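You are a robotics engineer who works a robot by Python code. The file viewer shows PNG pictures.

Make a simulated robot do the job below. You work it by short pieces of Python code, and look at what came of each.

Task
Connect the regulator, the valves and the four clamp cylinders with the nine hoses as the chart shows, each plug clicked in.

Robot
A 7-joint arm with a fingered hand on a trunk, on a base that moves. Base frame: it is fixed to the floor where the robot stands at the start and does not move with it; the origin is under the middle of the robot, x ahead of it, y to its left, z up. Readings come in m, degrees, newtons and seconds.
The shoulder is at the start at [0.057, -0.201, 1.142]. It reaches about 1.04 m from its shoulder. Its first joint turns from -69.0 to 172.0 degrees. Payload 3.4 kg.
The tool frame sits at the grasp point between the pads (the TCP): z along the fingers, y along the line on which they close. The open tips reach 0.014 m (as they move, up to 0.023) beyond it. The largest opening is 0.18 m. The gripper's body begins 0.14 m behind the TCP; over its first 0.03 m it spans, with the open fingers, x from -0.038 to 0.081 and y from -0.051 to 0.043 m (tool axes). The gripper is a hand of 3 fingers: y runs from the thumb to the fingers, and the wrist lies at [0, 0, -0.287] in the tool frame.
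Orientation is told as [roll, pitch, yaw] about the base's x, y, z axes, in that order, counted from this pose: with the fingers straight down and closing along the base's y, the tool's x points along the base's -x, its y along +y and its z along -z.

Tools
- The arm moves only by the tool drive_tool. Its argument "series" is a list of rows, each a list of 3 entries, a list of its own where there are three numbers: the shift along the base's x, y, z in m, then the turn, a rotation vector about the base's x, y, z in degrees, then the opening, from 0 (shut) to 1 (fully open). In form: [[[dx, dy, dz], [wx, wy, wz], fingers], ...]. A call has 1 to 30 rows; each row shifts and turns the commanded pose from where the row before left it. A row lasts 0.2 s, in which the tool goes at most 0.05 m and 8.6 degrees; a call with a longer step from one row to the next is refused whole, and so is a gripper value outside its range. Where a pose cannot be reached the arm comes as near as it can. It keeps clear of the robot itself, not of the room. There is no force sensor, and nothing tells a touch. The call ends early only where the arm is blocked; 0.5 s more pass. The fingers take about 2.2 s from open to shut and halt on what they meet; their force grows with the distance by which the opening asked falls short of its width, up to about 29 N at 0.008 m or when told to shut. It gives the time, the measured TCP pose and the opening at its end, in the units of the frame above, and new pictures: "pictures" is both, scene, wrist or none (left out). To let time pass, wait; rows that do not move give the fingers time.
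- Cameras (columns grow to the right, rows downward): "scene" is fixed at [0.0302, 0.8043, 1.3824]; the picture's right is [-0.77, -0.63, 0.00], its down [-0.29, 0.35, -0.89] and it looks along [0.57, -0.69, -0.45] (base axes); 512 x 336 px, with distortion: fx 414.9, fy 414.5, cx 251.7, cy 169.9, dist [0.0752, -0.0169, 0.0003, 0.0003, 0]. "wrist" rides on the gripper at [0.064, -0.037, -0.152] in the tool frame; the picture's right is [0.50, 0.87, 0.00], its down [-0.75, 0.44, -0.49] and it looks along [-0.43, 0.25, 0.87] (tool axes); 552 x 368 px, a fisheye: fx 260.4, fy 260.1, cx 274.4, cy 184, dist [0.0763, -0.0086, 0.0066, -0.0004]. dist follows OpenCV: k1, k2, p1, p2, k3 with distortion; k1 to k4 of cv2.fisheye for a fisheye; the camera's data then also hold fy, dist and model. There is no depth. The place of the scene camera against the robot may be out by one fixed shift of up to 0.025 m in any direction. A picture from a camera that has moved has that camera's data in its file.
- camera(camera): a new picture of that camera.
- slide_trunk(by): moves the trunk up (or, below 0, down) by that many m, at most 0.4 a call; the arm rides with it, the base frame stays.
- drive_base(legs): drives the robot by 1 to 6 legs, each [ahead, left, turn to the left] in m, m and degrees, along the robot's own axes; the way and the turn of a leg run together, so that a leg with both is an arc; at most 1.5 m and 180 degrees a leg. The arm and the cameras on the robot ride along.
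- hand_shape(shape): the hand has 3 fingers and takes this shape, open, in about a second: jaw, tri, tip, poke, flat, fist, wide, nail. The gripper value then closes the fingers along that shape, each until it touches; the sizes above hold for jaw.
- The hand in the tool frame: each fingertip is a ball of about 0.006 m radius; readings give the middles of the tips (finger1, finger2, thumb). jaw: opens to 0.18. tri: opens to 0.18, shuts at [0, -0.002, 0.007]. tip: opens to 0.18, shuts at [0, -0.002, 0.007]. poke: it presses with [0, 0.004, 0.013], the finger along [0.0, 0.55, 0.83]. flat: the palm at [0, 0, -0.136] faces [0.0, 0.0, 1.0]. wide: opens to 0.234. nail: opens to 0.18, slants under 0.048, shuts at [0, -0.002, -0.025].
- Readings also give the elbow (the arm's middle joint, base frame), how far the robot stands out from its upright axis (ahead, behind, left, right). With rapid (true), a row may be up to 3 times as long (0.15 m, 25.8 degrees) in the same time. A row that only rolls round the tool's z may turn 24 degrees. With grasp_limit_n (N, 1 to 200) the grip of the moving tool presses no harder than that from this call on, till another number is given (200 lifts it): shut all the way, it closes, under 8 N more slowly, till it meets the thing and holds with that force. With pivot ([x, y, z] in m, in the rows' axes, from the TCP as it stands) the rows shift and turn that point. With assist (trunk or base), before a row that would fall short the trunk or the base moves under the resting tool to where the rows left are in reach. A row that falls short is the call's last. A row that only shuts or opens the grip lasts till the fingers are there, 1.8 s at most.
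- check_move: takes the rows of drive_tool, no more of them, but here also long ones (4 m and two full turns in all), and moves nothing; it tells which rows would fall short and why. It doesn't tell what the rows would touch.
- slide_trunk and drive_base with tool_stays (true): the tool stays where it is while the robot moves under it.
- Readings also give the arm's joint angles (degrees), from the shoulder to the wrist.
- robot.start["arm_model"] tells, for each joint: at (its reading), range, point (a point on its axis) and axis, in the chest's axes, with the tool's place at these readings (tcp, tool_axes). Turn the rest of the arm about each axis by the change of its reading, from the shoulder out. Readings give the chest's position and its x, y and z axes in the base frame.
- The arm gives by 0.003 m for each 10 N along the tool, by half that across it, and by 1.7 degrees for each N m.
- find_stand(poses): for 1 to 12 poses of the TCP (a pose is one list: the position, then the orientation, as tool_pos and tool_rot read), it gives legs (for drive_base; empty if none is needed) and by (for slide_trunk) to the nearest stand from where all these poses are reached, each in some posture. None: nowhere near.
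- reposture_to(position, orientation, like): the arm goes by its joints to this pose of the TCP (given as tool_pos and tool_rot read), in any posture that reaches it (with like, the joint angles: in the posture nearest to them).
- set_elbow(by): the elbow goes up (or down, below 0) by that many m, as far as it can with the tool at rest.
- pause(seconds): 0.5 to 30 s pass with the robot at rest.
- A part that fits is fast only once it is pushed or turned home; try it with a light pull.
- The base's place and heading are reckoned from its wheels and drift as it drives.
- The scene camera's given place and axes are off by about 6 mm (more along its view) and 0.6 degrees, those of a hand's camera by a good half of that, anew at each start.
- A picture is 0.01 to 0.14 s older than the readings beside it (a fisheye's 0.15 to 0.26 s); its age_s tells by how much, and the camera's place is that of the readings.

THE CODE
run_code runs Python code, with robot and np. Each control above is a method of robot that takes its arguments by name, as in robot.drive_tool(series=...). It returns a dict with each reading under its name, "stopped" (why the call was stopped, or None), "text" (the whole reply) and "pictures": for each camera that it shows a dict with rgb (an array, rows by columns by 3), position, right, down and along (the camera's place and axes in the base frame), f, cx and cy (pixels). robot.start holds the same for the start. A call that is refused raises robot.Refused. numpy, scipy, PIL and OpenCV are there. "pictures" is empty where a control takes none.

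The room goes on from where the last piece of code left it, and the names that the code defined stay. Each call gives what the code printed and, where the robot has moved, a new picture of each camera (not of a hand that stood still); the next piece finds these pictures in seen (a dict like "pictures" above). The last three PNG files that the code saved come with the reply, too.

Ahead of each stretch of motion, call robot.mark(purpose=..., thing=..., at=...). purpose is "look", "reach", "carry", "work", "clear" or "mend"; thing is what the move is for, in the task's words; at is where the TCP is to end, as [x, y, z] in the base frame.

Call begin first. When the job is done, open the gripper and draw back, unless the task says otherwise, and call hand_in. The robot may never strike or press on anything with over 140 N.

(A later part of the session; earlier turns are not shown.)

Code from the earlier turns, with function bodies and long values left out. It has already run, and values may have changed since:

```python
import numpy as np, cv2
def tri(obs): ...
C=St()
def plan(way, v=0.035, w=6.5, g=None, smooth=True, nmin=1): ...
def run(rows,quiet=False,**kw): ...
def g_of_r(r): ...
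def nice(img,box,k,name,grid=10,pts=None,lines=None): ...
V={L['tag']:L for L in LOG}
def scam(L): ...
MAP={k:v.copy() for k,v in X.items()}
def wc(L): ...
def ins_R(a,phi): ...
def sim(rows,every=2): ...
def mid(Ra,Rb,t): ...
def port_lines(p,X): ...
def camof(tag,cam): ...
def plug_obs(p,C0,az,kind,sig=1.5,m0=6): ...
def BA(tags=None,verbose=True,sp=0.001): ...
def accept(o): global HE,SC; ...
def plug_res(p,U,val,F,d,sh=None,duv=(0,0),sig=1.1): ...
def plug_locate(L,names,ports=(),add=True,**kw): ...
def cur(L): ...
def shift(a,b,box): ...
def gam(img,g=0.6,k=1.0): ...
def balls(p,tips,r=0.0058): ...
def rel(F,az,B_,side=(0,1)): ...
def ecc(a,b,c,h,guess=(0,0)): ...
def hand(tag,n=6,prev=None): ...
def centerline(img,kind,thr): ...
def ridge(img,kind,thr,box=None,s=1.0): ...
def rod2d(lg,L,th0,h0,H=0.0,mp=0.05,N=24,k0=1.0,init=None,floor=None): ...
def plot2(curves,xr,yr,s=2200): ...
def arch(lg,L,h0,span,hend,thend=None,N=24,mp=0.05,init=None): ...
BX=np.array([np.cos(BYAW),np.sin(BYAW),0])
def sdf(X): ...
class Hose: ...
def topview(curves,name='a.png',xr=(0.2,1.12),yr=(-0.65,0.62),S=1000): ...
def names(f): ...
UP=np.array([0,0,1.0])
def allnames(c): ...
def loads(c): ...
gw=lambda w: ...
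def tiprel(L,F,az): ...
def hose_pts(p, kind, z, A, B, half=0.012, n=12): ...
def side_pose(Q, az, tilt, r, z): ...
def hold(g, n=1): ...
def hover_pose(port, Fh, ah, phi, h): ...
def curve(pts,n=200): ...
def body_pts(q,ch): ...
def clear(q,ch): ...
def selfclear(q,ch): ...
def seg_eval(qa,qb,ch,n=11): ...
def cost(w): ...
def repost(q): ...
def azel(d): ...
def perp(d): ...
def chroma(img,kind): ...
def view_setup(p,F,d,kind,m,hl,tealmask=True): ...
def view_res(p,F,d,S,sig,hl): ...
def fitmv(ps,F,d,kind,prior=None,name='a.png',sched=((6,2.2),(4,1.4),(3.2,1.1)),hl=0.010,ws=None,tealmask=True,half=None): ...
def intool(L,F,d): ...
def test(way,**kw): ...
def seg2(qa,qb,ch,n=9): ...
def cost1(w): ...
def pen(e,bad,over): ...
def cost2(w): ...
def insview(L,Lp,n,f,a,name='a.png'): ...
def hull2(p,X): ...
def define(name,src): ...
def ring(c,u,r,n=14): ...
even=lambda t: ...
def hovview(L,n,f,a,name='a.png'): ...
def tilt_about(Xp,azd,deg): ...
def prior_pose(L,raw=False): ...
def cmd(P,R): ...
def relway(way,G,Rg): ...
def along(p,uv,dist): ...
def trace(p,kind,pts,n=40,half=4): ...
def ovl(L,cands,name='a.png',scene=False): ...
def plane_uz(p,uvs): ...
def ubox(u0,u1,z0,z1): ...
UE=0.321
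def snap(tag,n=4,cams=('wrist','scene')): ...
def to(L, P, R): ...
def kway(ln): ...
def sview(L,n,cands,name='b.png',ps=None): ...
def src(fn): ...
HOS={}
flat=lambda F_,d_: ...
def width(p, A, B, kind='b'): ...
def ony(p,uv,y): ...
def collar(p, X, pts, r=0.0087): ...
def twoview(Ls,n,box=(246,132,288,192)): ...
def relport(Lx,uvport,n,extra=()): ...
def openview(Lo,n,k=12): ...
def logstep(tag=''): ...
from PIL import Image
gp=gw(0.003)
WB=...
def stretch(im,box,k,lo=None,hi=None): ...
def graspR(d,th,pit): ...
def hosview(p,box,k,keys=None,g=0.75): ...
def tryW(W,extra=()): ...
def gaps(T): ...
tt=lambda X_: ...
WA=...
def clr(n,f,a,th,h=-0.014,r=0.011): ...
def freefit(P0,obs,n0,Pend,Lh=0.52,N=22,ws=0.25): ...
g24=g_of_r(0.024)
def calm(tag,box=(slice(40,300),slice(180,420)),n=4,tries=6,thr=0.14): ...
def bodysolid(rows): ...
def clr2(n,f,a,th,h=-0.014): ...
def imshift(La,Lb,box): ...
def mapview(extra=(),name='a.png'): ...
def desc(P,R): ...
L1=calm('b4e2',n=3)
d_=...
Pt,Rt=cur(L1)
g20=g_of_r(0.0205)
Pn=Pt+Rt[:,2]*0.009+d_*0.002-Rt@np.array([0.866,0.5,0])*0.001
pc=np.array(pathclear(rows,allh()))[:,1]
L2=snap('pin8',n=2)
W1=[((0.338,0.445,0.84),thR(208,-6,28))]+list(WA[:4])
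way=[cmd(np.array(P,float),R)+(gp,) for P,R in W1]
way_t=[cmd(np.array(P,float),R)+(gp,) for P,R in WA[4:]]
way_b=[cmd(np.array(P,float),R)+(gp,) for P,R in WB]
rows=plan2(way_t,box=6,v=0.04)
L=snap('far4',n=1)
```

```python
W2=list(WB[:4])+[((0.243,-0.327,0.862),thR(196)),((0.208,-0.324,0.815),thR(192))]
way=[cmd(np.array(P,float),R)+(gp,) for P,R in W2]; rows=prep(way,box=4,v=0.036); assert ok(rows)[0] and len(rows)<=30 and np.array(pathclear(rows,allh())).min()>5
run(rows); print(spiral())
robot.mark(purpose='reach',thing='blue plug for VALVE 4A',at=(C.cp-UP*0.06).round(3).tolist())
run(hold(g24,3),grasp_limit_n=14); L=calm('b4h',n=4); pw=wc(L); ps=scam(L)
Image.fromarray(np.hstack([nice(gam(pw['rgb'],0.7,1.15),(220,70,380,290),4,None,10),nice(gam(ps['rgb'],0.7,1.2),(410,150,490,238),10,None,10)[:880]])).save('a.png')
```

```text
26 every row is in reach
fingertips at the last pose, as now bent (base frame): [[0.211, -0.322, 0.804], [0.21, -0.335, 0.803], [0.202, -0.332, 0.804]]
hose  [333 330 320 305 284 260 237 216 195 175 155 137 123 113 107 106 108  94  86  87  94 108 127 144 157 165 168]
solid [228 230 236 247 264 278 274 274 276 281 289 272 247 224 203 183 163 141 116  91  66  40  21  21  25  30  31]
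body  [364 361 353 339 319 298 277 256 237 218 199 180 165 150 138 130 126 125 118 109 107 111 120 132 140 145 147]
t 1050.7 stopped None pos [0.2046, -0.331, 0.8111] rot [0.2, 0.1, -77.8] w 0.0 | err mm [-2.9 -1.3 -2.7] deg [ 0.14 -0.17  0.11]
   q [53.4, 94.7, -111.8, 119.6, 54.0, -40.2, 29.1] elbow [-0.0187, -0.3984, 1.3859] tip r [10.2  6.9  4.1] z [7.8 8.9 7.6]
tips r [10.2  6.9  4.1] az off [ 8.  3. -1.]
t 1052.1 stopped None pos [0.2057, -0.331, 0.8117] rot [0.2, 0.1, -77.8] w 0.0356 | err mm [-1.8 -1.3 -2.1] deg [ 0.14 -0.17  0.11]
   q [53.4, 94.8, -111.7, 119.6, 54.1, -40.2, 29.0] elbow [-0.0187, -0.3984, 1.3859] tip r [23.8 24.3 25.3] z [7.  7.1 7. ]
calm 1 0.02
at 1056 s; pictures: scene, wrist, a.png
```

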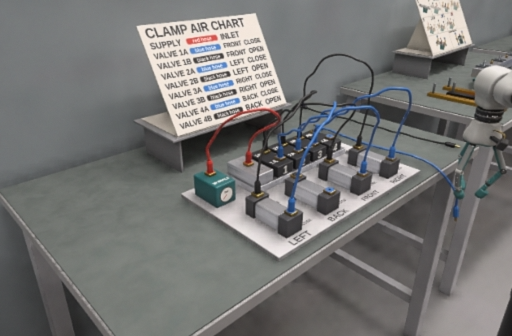

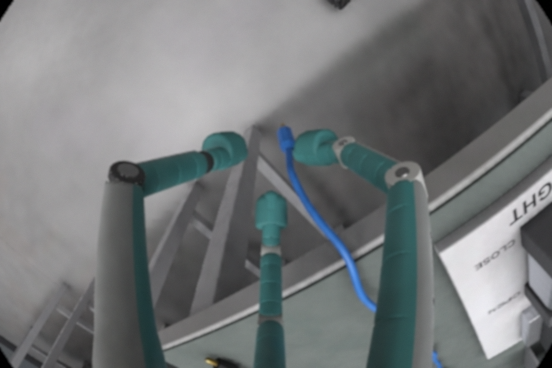

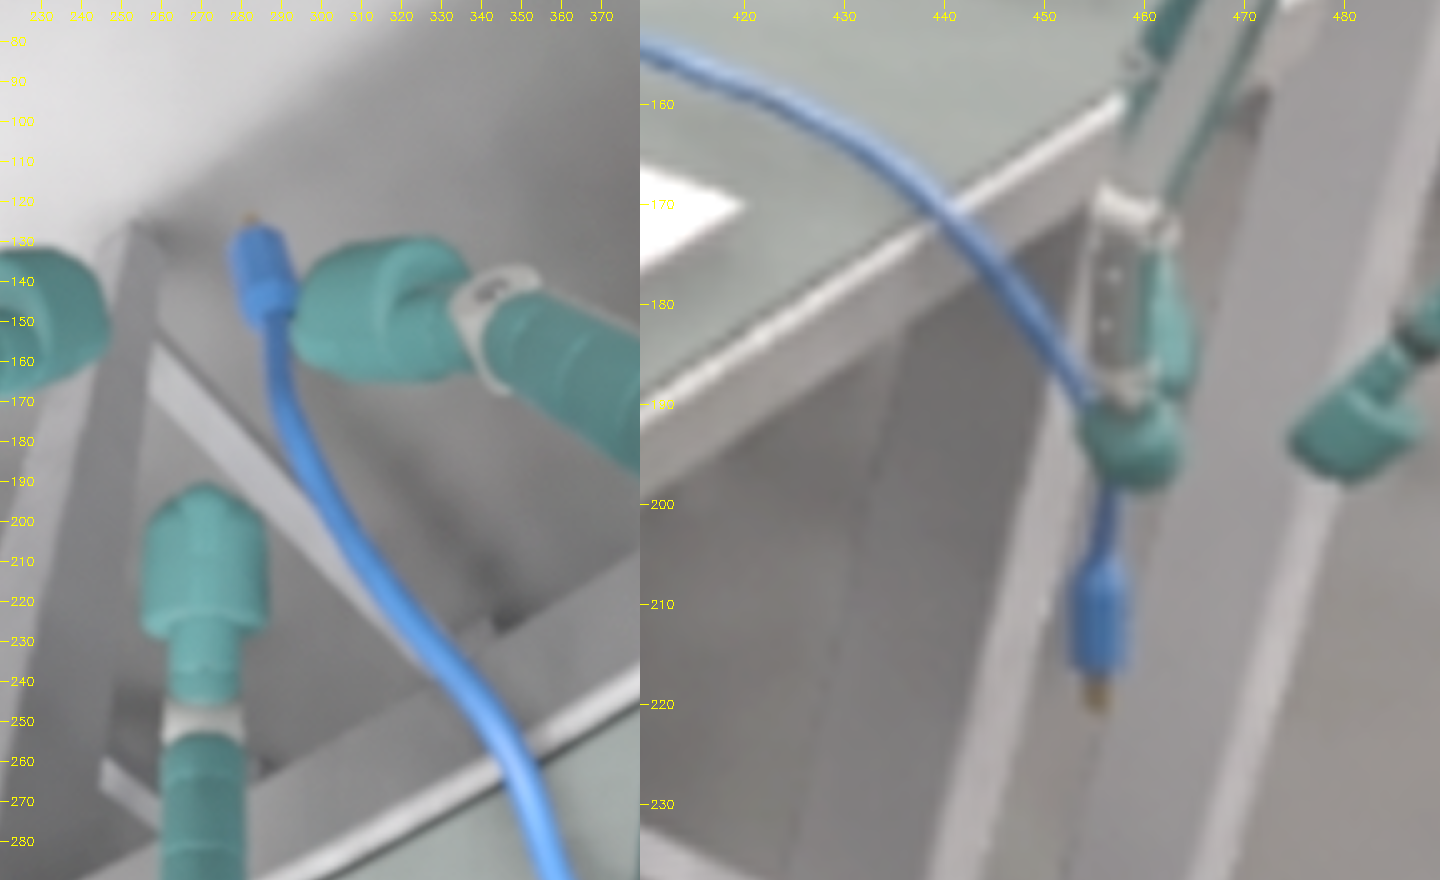

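```python
L=V['b4h']
F0,e1=tri([(pw,(283.5,131.5)),(ps,(455.3,217))]); Rr,e2=tri([(pw,(288,148)),(ps,(455.8,205))]); print(F0.round(4),e1,Rr.round(4),e2,np.linalg.norm(F0-Rr))
F,d=fit2([pw,ps],F0,F0-Rr,'b',off=[0.02,0.6],ws=[1,0.6])
M=match3(pw,[(289,160),(291,174),(299,193),(312,214),(328,233),(345,254),(354,274),(360,290)],ps,[(455.8,205),(456.5,199),(454.5,189),(448,180),(440,171),(431,164),(420,159),(410,155)]); print(M.round(4))
print('edge dist',(UE-F@BX))
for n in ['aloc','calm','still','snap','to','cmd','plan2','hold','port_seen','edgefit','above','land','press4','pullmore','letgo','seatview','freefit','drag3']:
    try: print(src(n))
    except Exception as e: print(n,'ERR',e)
```

```text
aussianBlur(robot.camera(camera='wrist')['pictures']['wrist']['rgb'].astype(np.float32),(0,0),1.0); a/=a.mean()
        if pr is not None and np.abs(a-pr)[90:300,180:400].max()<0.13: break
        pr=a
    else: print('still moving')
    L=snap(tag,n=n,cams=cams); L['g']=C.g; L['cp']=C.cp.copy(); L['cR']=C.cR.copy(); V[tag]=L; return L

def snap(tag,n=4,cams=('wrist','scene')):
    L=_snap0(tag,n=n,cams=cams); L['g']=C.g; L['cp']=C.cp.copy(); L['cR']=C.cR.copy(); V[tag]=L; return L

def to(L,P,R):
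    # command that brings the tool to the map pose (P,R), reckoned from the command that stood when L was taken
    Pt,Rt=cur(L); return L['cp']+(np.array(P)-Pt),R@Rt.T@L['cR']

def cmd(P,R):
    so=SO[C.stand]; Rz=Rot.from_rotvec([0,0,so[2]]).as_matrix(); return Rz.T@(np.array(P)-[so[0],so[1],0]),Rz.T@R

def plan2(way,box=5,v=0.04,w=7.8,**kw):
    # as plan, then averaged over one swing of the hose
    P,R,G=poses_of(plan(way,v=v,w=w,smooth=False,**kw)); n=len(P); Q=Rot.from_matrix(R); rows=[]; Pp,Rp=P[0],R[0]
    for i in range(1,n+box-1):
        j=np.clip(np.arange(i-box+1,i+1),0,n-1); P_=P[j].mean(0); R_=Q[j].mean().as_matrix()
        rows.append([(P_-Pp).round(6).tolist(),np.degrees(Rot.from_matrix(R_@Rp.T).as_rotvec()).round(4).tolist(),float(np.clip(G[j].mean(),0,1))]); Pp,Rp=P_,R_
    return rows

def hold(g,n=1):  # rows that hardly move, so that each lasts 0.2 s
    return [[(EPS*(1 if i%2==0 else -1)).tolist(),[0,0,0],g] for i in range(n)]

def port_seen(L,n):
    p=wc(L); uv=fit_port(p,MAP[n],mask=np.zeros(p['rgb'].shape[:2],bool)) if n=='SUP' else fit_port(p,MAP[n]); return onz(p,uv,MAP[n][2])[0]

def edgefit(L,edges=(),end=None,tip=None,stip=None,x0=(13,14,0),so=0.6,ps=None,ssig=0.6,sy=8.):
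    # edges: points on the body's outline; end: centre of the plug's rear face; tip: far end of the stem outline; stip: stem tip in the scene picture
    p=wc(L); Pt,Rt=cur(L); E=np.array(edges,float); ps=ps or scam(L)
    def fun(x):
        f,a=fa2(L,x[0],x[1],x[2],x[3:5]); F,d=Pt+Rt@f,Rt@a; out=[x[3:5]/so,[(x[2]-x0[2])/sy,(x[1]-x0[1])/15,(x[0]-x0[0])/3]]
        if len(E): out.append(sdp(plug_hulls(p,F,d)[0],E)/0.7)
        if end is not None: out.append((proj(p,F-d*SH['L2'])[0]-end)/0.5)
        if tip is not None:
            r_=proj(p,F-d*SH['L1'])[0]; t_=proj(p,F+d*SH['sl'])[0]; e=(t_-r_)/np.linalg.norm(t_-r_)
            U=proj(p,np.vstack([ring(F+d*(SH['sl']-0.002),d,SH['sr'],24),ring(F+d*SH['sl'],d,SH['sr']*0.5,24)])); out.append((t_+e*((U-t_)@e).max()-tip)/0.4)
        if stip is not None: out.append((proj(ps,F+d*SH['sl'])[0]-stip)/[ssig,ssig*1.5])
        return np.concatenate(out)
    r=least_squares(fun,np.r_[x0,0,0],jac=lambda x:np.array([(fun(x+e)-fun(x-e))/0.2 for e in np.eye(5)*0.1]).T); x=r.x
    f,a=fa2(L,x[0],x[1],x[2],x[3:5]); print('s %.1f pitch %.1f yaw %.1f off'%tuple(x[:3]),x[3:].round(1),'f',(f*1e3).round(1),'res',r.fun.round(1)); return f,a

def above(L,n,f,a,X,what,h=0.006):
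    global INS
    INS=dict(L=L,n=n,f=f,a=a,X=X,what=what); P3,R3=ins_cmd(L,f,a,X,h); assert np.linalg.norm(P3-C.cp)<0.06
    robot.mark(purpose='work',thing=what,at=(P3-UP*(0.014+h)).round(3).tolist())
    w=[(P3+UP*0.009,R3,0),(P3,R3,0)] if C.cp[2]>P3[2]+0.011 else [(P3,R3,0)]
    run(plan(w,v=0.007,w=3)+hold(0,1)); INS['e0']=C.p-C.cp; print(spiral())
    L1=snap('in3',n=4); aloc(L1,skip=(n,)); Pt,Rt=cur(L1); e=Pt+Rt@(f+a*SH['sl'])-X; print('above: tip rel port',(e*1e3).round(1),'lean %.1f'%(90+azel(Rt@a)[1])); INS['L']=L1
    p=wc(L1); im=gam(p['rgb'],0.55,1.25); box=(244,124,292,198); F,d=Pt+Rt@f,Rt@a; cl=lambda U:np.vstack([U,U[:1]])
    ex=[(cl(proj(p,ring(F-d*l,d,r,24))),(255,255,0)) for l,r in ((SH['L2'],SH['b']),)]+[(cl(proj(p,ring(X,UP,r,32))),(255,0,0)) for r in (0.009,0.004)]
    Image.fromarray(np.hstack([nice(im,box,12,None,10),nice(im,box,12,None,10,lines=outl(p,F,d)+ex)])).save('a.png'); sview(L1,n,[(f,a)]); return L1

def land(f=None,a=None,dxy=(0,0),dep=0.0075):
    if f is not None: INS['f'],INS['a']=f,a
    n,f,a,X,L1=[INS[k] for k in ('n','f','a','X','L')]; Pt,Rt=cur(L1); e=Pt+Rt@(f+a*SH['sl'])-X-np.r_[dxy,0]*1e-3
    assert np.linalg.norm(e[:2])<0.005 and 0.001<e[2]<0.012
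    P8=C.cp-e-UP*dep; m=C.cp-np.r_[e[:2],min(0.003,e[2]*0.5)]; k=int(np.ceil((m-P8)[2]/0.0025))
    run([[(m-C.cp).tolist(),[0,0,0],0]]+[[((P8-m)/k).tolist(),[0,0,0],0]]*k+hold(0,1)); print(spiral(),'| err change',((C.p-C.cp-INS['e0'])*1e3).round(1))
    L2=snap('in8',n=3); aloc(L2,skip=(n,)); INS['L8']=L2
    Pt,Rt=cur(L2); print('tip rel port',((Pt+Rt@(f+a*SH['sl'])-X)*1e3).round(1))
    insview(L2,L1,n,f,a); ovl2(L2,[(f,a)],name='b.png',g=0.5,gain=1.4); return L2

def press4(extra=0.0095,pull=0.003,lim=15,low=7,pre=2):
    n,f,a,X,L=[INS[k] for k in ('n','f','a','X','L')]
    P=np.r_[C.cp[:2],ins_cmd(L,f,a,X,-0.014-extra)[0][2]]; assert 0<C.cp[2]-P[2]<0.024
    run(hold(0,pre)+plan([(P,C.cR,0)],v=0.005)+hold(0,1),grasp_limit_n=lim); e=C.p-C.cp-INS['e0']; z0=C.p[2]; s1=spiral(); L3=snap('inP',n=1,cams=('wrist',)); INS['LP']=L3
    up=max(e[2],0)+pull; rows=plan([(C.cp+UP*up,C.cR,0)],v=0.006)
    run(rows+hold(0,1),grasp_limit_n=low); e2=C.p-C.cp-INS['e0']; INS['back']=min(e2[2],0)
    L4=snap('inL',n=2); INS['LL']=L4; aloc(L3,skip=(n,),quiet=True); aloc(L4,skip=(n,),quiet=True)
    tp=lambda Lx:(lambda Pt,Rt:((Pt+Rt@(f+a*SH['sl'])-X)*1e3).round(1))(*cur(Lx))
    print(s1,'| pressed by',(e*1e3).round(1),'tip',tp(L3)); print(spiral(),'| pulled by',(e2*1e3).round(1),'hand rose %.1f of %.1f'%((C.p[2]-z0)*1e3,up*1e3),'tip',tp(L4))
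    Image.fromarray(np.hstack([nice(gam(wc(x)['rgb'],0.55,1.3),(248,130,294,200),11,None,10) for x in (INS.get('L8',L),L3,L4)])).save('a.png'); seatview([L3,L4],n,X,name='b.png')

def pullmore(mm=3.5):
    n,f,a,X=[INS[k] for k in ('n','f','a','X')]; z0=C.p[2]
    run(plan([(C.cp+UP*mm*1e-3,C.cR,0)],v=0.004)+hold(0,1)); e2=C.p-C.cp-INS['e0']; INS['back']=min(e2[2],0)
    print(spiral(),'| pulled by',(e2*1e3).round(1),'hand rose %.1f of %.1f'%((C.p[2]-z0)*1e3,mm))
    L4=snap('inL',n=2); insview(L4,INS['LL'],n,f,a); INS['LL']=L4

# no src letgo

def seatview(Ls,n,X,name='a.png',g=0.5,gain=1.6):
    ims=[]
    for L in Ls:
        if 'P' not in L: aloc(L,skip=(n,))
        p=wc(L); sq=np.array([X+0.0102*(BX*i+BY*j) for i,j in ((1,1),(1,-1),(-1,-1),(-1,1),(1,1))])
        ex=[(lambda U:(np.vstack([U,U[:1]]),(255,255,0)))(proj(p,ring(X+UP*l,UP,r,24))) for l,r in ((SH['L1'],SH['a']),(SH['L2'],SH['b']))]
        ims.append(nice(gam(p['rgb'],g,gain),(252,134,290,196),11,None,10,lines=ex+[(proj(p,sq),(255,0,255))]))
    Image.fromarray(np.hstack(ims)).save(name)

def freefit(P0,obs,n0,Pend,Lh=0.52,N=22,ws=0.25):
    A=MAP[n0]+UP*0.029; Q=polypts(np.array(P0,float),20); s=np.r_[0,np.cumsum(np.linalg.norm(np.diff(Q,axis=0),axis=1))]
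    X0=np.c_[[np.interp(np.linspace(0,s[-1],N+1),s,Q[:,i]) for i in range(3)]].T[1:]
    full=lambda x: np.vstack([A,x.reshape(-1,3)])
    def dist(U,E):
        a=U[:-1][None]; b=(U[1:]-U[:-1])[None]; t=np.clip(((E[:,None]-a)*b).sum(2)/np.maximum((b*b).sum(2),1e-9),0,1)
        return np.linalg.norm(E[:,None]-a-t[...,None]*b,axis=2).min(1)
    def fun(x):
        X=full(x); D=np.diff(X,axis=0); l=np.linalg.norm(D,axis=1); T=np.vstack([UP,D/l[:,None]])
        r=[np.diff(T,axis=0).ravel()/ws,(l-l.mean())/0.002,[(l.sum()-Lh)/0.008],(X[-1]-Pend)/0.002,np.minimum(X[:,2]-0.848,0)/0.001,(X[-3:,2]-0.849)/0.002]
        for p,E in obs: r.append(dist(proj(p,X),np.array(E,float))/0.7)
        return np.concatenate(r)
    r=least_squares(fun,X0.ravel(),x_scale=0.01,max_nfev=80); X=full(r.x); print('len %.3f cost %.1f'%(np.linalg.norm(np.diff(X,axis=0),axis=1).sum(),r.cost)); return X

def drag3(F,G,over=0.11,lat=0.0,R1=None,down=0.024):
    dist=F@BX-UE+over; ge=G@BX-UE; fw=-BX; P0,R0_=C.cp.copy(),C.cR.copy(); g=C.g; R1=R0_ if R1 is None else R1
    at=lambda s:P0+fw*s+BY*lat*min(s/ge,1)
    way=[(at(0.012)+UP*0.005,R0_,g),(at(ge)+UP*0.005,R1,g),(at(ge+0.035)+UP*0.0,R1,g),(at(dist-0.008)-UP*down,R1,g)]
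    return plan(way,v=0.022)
at 1056 s; pictures: a.png
```

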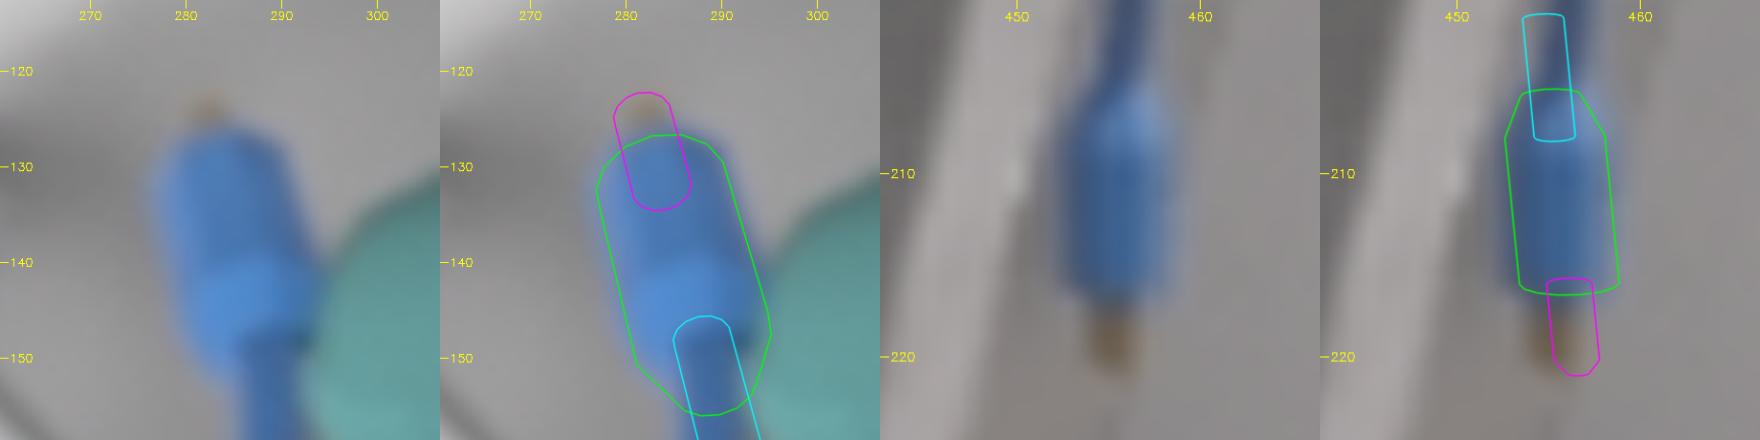

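```python
print(F0.round(4),e1,Rr.round(4),e2,np.linalg.norm(F0-Rr))
print(F.round(4),np.round(azel(d),1)); print(M.round(4)); print('edge dist',(UE-F@BX))
Pt,Rt=cur(L); print(Pt.round(4),azel(-Rt[:,1]),azel(Rt[:,2]),C.g)
Image.fromarray(np.hstack([cv2.resize(pw['rgb'],None,fx=1.7,fy=1.7),cv2.resize(ps['rgb'],(952,626))])).save('b.png')
```

```text
[ 0.2154 -0.3154  0.7239] [array([0.7, 0.7]), array([0.3, 0.2])] [ 0.2208 -0.3164  0.7596] [array([1.8, 1.8]), array([0.8, 0.5])] 0.036133349760954114
[ 0.2138 -0.3147  0.7286] [152.9 -68.1]
[[ 0.2249 -0.3222  0.7652  0.0446]
 [ 0.2293 -0.3258  0.7803  0.0289]
 [ 0.2374 -0.3272  0.7992  0.0492]
 [ 0.2506 -0.3287  0.8125  0.0494]
 [ 0.2637 -0.3275  0.8251  0.0427]
 [ 0.2783 -0.327   0.8374  0.0991]
 [ 0.294  -0.3327  0.8435  0.0936]
 [ 0.3092 -0.3392  0.8469  0.0355]]
edge dist 0.06767568088931702
[ 0.2059 -0.3241  0.8123] (np.float64(-167.93448450320176), np.float64(-0.14836242326139037)) (np.float64(62.27897669074487), np.float64(-89.7681588059322)) 0.20000000000000004
at 1056 s; pictures: b.png
```

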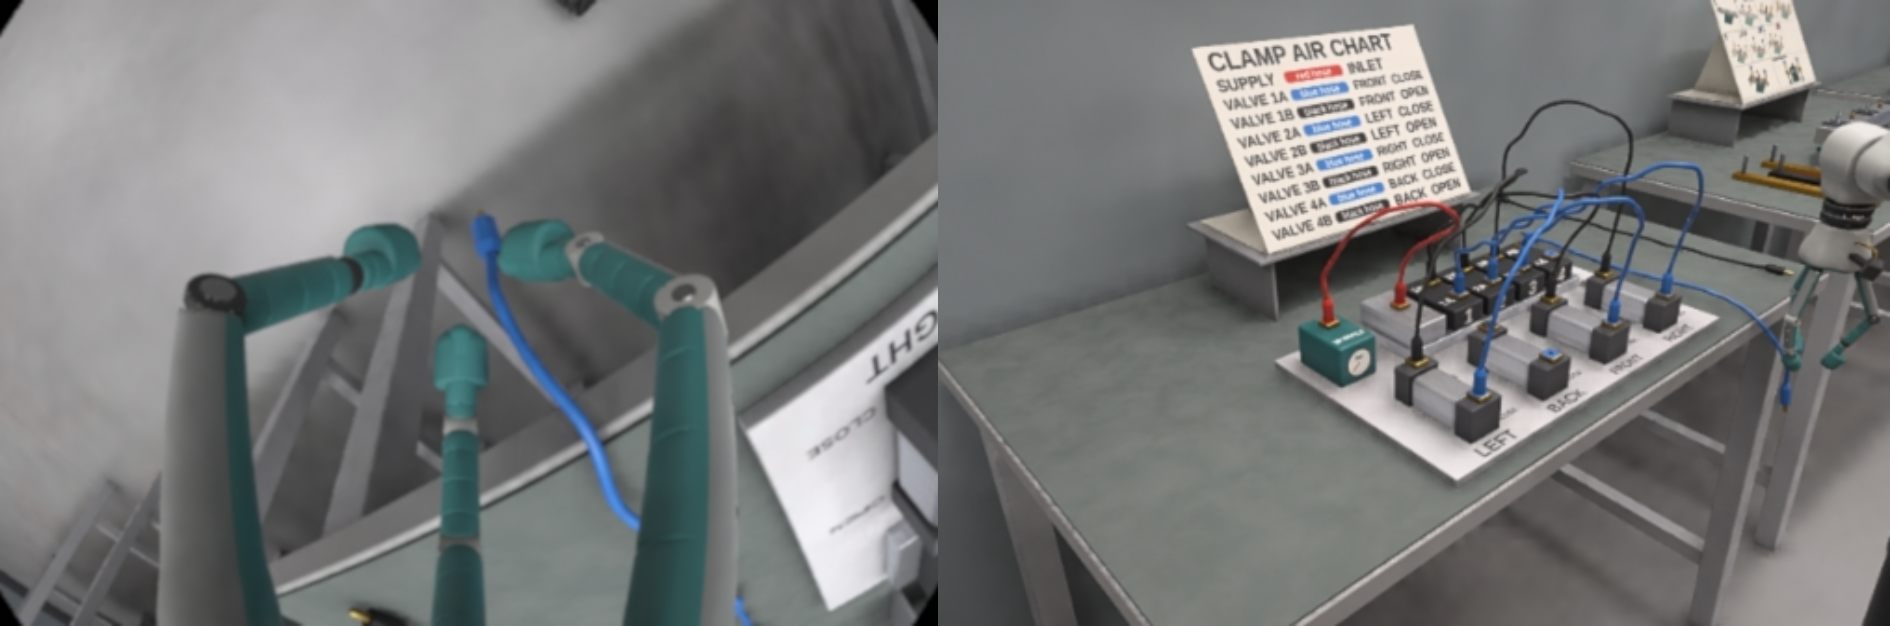

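```python
HOS['B']=np.vstack([F-d*0.029,M[:,:3],[0.40,-0.345,0.848]])
for th in (173,180):
  for pit in (14,18,22,26):
    Rg=graspR(d,th,pit); Pg=encl_pose(F,d,Rg,0.0145)
    print(th,pit,Pg.round(4),'tool z',np.round(azel(Rg[:,2]),0),end=' ')
    way=[cmd(Pg-Rg[:,2]*0.04,Rg)+(g24,),cmd(Pg,Rg)+(g_of_r(0.018),)]
    rows=plan2(way,box=2,v=0.02); pc=np.array(pathclear(rows,allh(())))
    print('hose',pc[:,0],'solid',pc[:,1].min(),bodysolid(rows).min())
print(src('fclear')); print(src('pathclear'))
```

```text
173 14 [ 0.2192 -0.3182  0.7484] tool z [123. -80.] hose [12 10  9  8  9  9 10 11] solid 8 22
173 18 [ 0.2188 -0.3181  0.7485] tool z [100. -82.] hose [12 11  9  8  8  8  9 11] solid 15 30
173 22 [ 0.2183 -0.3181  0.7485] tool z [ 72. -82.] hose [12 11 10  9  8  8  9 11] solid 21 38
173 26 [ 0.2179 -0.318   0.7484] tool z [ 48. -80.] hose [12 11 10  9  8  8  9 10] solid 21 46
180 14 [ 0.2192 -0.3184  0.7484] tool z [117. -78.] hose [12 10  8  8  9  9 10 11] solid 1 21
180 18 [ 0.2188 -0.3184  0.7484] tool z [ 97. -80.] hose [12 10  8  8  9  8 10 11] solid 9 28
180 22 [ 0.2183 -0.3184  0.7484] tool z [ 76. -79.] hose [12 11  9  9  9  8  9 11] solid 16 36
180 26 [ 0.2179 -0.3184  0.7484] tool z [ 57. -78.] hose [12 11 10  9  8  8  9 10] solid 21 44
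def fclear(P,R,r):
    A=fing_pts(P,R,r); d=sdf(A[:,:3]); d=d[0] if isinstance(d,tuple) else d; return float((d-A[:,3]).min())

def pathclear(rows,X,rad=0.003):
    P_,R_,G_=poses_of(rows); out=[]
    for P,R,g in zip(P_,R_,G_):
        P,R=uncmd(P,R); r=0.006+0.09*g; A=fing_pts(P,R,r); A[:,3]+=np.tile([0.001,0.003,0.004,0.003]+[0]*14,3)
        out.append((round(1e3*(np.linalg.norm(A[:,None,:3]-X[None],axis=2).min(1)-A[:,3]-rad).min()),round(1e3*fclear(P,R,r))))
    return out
at 1056 s; pictures: none, as the robot has not moved
```

```python
Rg=graspR(d,173,18); Pg=encl_pose(F,d,Rg,0.0145)
way=[cmd(Pg-Rg[:,2]*0.025,Rg)+(g_of_r(0.021),),cmd(Pg,Rg)+(g_of_r(0.018),)]
rows=prep(way,box=2,v=0.02); print(bodysolid(rows))
f_,a_=fa2(L,14.5,18,0)
for th in range(0,200,15): print(th,clr('4A',f_,a_,th),clr2('4A',f_,a_,th))
```

```text
6 every row is in reach
fingertips at the last pose, as now bent (base frame): [[0.23, -0.305, 0.741], [0.225, -0.346, 0.736], [0.191, -0.322, 0.74]]
hose  [12 10  7  6  7  9 11]
solid [21 20 18 15 16 18 18]
body  [100  95  82  66  50  38  35]
[96 91 78 60 44 33 30]
0 {'H3': (24, 'f2'), 'K3': (29, 'f2')} {'K3': (10, 0)}
15 {'H3': (26, 'f2'), 'K3': (29, 'f2')} {'K3': (-3, 0)}
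30 {'H3': (31, 'f2'), 'K3': (14, 'th')} {'K3': (-16, 0)}
45 {'H3': (33, 'th'), 'K3': (-2, 'th')} {'K3': (-26, 0)}
60 {'K2': (31, 'th'), 'H3': (20, 'th'), 'K3': (5, 'th')} {'K3': (-39, 1)}
75 {'K2': (24, 'th'), 'H3': (8, 'th'), 'K3': (25, 'th')} {'K2': (16, 0), 'K3': (-45, 1)}
90 {'K2': (27, 'th'), 'H3': (-3, 'th'), 'K3': (30, 'f1')} {'K2': (16, 0), 'K3': (-39, 1)}
105 {'K2': (40, 'th'), 'H3': (-9, 'th'), 'K3': (28, 'f1')} {'K2': (4, 3), 'K3': (-33, 1)}
120 {'H3': (3, 'th'), 'K3': (31, 'f1')} {'K2': (-11, 3), 'K3': (-33, 1)}
135 {'H3': (18, 'th'), 'K3': (28, 'f1')} {'K2': (-7, 3), 'K3': (-38, 1)}
150 {'H3': (37, 'th'), 'K3': (30, 'f1')} {'K2': (16, 3), 'K3': (-45, 1)}
165 {'H3': (31, 'f1'), 'K3': (19, 'th')} {'K3': (-44, 1)}
180 {'H3': (25, 'f1'), 'K3': (11, 'th')} {'K3': (-30, 1)}
195 {'H3': (23, 'f1'), 'K3': (21, 'th')} {'K3': (-14, 1)}
at 1056 s; pictures: scene, wrist
```

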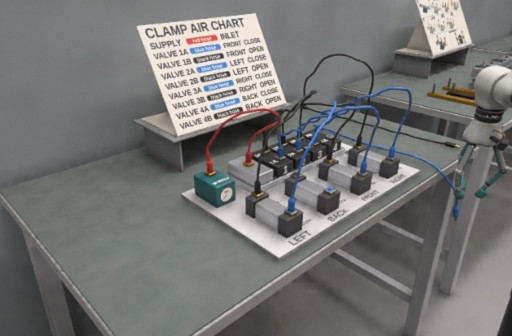

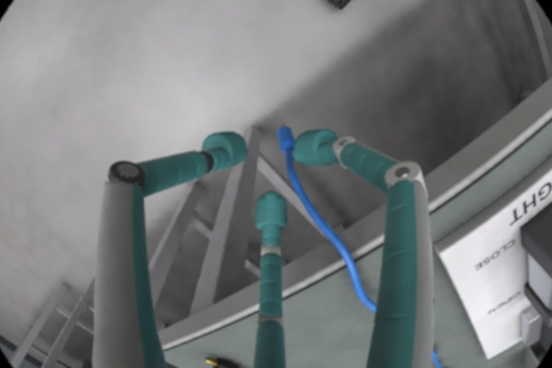

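```python
robot.mark(purpose='reach',thing='blue hose plug for VALVE 4A',at=way[-1][0].round(3).tolist())
run(rows); print(spiral())
L2=calm('b4g'); pw2=wc(L2); ps2=scam2(L2)
F2,d2=fit2([pw2,ps2],F,d,'b',off=[0.02,0.6],ws=[1,0.6]); intool(L2,F2,d2)
```

```text
t 1057.6 stopped None pos [0.217, -0.3258, 0.7431] rot [-2.6, 7.8, -97.1] w 0.0247 | err mm [-1.3 -1.9 -4.2] deg [-0.05  0.14 -0.17]
   q [50.6, 85.2, -111.8, 105.5, 73.0, -31.3, 32.9] elbow [0.0295, -0.3874, 1.3431] tip r [18.4 18.3 18.2] z [6.9 6.8 6.8]
tips r [18.4 18.3 18.2] az off [-1.  2.  1.]
calm 1 0.02
cap shift [-1.03 -0.67] rms 0.21
F [ 0.2145 -0.3163  0.727 ] az,el [154.2 -75.3] sd [0.3 0.5 1.7] [1.4 1.2] rad/off [0.08 0.   0.   0.03 0.42 0.36] cost 16
in tool: s 11.8 off [ 0.5 -0. ] alpha 11.7 dir -105
at 1061 s; pictures: scene, wrist, a.png
```

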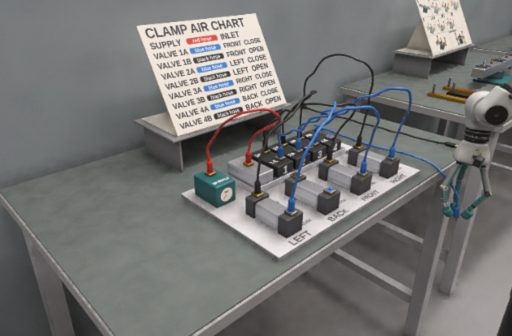

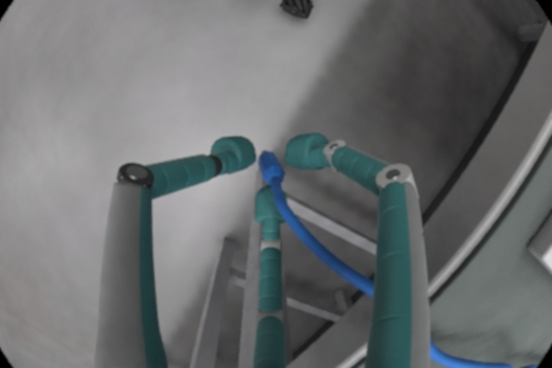

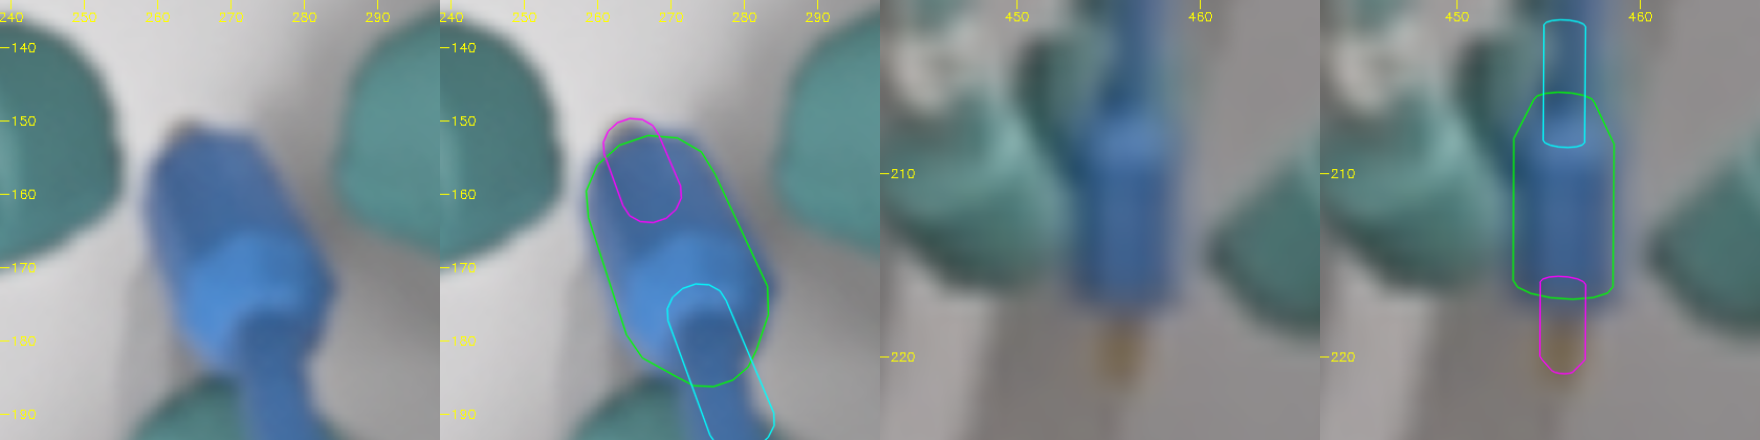

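```python
L3=light(L2,F2,d2,s=0.0138,pit=13)
ps3=scam2(L3); F3,d3=fit2([wc(L3),ps3],F2,d2,'b',off=[0.02,0.6],ws=[1,0.6],name='b.png'); intool(L3,F3,d3)
```

```text
shift [0.2 0.4 1.6]
t 1062.7 stopped None pos [0.2168, -0.3259, 0.7432] rot [-2.6, 7.8, -97.1] w 0.0145 | err mm [-1.5 -2.  -4.1] deg [-0.05  0.14 -0.17]
   q [50.5, 85.2, -111.8, 105.5, 72.9, -31.3, 32.9] elbow [0.0295, -0.3874, 1.3431] tip r [12.6 13.1 10.8] z [6.1 6.4 7.5]
tips r [12.6 13.1 10.8] az off [2. 1. 4.]
cap shift [-1.18 -0.65] rms 0.20
F [ 0.2153 -0.3167  0.728 ] az,el [146.  -76.3] sd [0.4 0.6 1.9] [1.7 1.7] rad/off [0.08 0.   0.   0.02 0.37 0.36] cost 11
in tool: s 10.8 off [ 0.1 -0.7] alpha 9.7 dir -99
at 1063 s; pictures: scene, wrist, a.png, b.png
```

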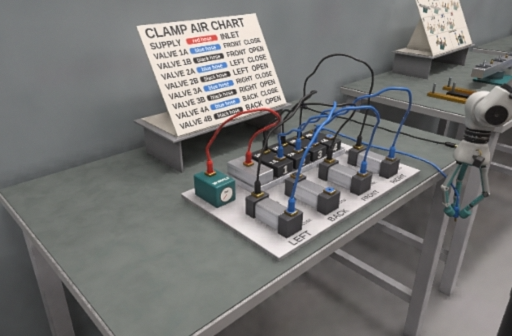

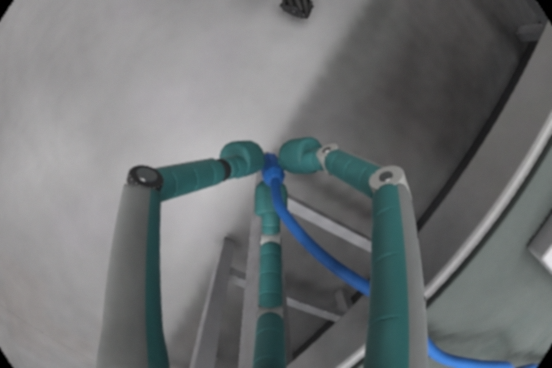

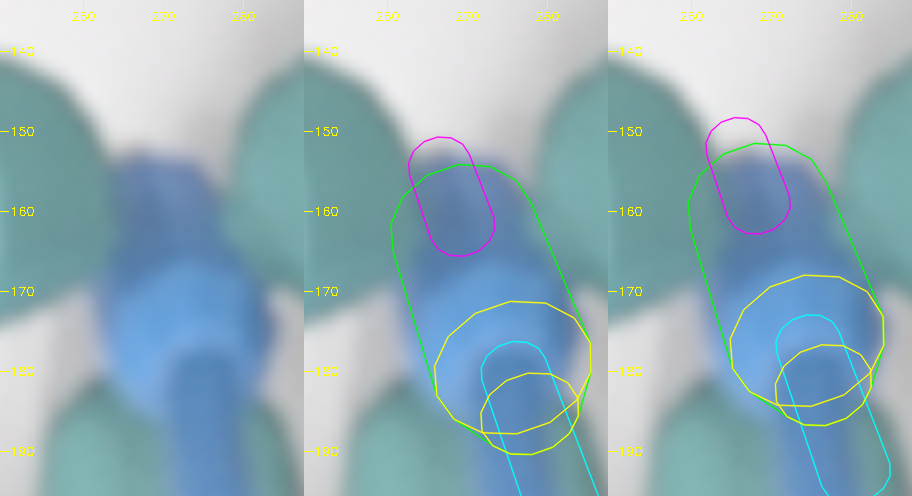

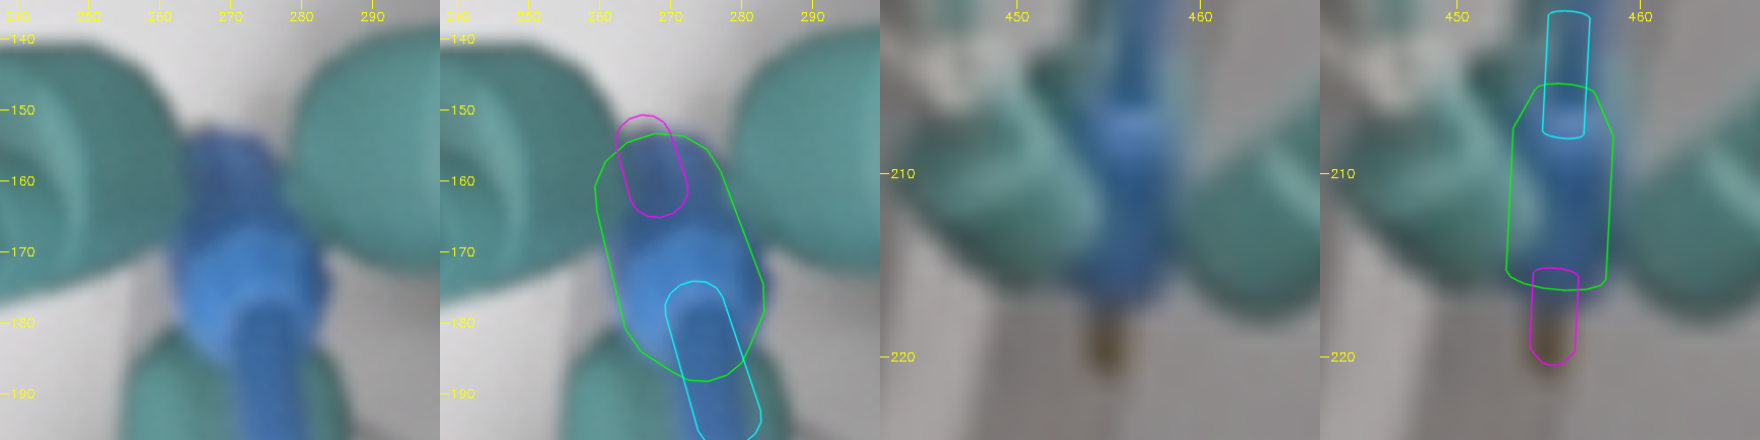

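```python
f,a=edgefit(L3,[(261.5,170),(262.5,177),(283,171),(283.5,176),(264,153.5),(270,153),(275,155)],end=(274.6,181.5),stip=(454.9,220.9),ps=ps3,x0=(13.5,9,0))
ovl2(L3,[(f,a)],k=8,g=0.6)
for th in range(0,70,10): print(th,clr('4A',f,a,th),clr2('4A',f,a,th))
for th in (10,20,30,40):
    W=[((0.222,-0.305,0.89),thR(165)),((0.31,-0.30,1.01),thR(130)),((0.45,-0.29,1.04),insR(a,85)),((0.55,-0.25,1.02),insR(a,th+14)),hov('4A',f,a,th)]
    print(th,tryW(W,[hov('4A',f,a,th,h=-0.024)]))
mapview()
```

```text
s 14.0 pitch 9.7 yaw -1.7 off [-0.2 -0.5] f [-0.9 -1.3 20.6] res [-0.3 -0.8 -0.2  0.   0.2 -0.   1.   1.3  0.7  0.4 -0.3 -0.2  0.8 -0.1 -0.7 -0.1]
0 {'H3': (21, 'f2'), 'K3': (37, 'f2')} {'K3': (1, 1)}
10 {'H3': (24, 'f2'), 'K3': (38, 'th')} {'K3': (-6, 1)}
20 {'H3': (28, 'f2'), 'K3': (27, 'th')} {'K3': (-12, 1)}
30 {'H3': (34, 'f2'), 'K3': (16, 'th')} {'K3': (-19, 1)}
40 {'H3': (37, 'th'), 'K3': (9, 'th')} {'K3': (-25, 1)}
50 {'H3': (29, 'th'), 'K3': (10, 'th')} {'K3': (-31, 1)}
60 {'H3': (22, 'th'), 'K3': (17, 'th')} {'K3': (-36, 1)}
10 would fall short: row 4, 5, 6 (row 4: joint 6, 7 at its end (1 is at the shoulder); short by 0.004 m and 3.0 degrees; another posture of the arm reaches the last pose; with assist the robot looks for a place from which the rows ar
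20 would fall short: row 5 (row 5: joint 6, 7 at its end (1 is at the shoulder); short by 0.011 m and 3.0 degrees; another posture of the arm reaches the last pose; with assist the robot looks for a place from which the rows are in r
30 every row is in reach fingertips at the last pose, as now bent (base frame): [[0.568, -0.228, 0.915], [0.557, -0.209, 0.915], [0.577, -0.21, 0.911]]
40 every row is in reach fingertips at the last pose, as now bent (base frame): [[0.57, -0.227, 0.915], [0.556, -0.211, 0.915], [0.576, -0.208, 0.911]]
at 1063 s; pictures: scene, wrist, a.png
```

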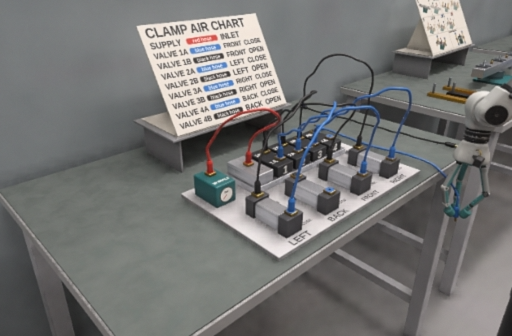

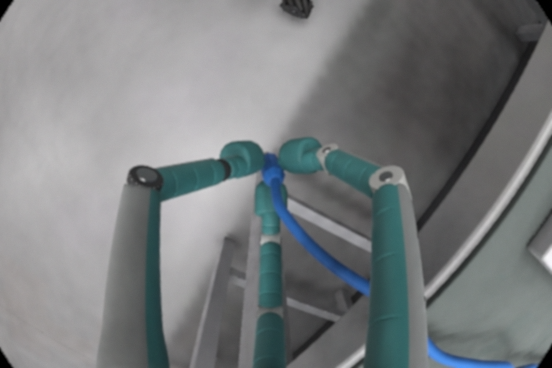

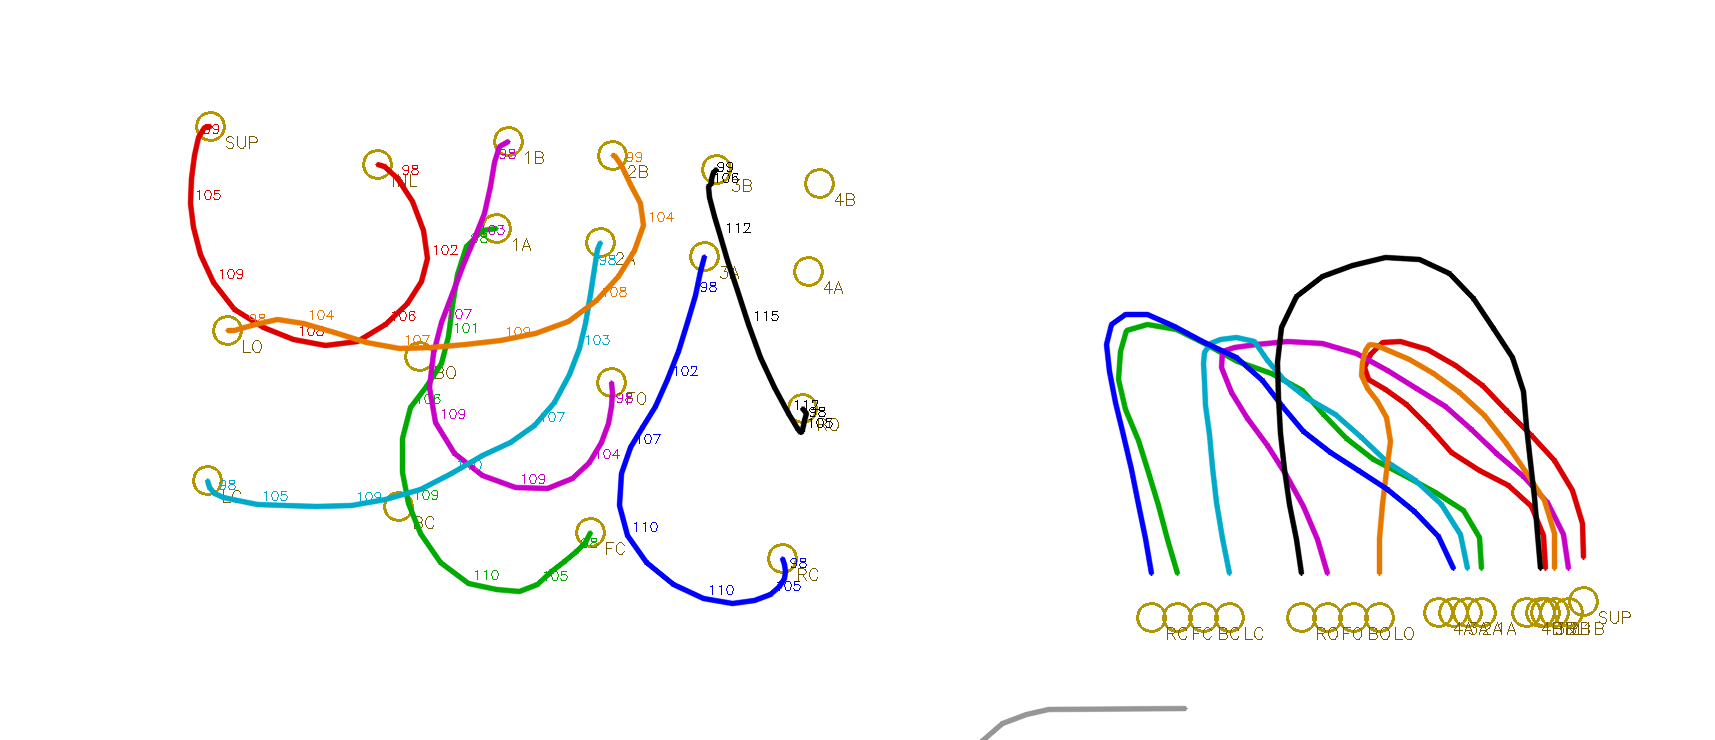

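```python
HOS.pop('B',None); th=34
W=[((0.222,-0.312,0.885),thR(165)),((0.31,-0.312,1.0),thR(132)),((0.45,-0.30,1.035),insR(a,90)),((0.555,-0.255,1.015),insR(a,th+14)),hov('4A',f,a,th)]
print(tryW(W,[hov('4A',f,a,th,h=-0.024)]))
way=[cmd(np.array(P,float),R)+(0,) for P,R in W]; rows=prep(way,box=3,v=0.04); print(bodysolid(rows))
```

```text
every row is in reach fingertips at the last pose, as now bent (base frame): [[0.569, -0.228, 0.915], [0.557, -0.209, 0.915], [0.576, -0.209, 0.911]]
23 every row is in reach
fingertips at the last pose, as now bent (base frame): [[0.569, -0.228, 0.967], [0.557, -0.209, 0.967], [0.576, -0.209, 0.963]]
hose  [172 169 161 148 136 123 108  96  94 100  89  71  64  65  37  17  22  31  36  38  32  23  18  14]
solid [ 20  20  21  26  36  49  62  82 109 127 130 131 132 133 134 131 124 118 112 102  86  69  57  53]
body  [155 154 150 143 136 124 103  81  73  74  81  74  53  44  41  44  35  27  23  19   8  -5 -15 -19]
[ 30  35  51  80 117 149 176 188 204 218 227 231 233 236 238 237 234 228 212 189 169 156 150 148]
at 1063 s; pictures: scene, wrist
```

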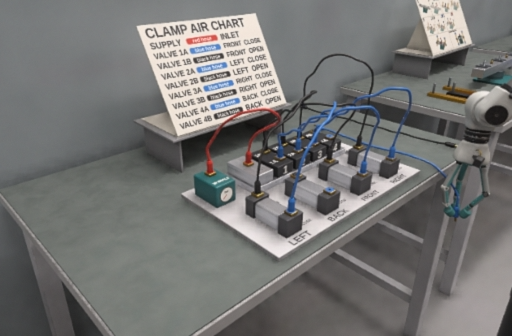

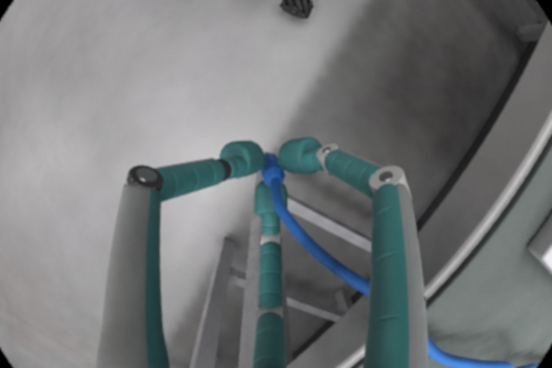

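```python
W[3]=((0.555,-0.262,0.998),insR(a,th+14))
what='blue hose plug to VALVE 4A'
robot.mark(purpose='carry',thing=what,at=cmd(*W[-1])[0].round(3).tolist())
run(hold(0,2),grasp_limit_n=13); print(spiral())
ok_=carry([W],what,box=3,v=0.04)
run(hold(0,1),grasp_limit_n=5); print(spiral())
L4=still('b4a'); aloc(L4,skip=('4A',)); X=port_seen(L4,'4A'); print(X.round(4),((X-MAP['4A'])*1e3).round(1))
ovl2(L4,[(f,a)],k=10,g=0.6); sview(L4,'4A',[(f,a)])
```

```text
t 1063.5 stopped None pos [0.2167, -0.3259, 0.7431] rot [-2.6, 7.8, -97.1] w 0.0144 | err mm [-1.6 -2.  -4.2] deg [-0.05  0.14 -0.17]
   q [50.5, 85.2, -111.8, 105.5, 72.9, -31.2, 32.9] elbow [0.0295, -0.3874, 1.3431] tip r [11.6  9.6 10.1] z [5.5 6.4 6.4]
tips r [11.6  9.6 10.1] az off [ 1. -1.  2.]
t 1068.8 stopped None pos [0.5681, -0.2152, 0.9706] rot [9.6, 1.8, 124.4] w 0.0144 | err mm [-2.5 -2.3 -2.6] deg [-0.07 -0.14  0.03]
   q [53.6, 43.4, -52.9, 81.5, 59.8, -104.8, 173.3] elbow [0.2414, -0.2571, 1.2349] tip r [11.6  9.6  8.9] z [5.5 6.4 6.2]
23 tips r [11.6  9.6  8.9] az off [ 1. -1.  2.]
t 1070.1 stopped None pos [0.5681, -0.2137, 0.9713] rot [9.6, 1.8, 124.4] w 0.013 | err mm [-2.5 -0.8 -1.9] deg [-0.07 -0.14  0.03]
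   q [53.7, 43.4, -52.9, 81.5, 60.0, -104.8, 173.4] elbow [0.2414, -0.2571, 1.2349] tip r [13.4 11.5  9.6] z [6.7 7.3 5.7]
tips r [13.4 11.5  9.6] az off [ 1. -0.  0.]
located [ 0.5697 -0.2078  0.9731] vs prior [ 0.7 -1.1  0.8] {'BO': 0.7, '4B': 0.4}
[ 0.5705 -0.2094  0.9118] [ 1.2 -0.7  0. ]
at 1070 s; pictures: scene, wrist, a.png, b.png
```

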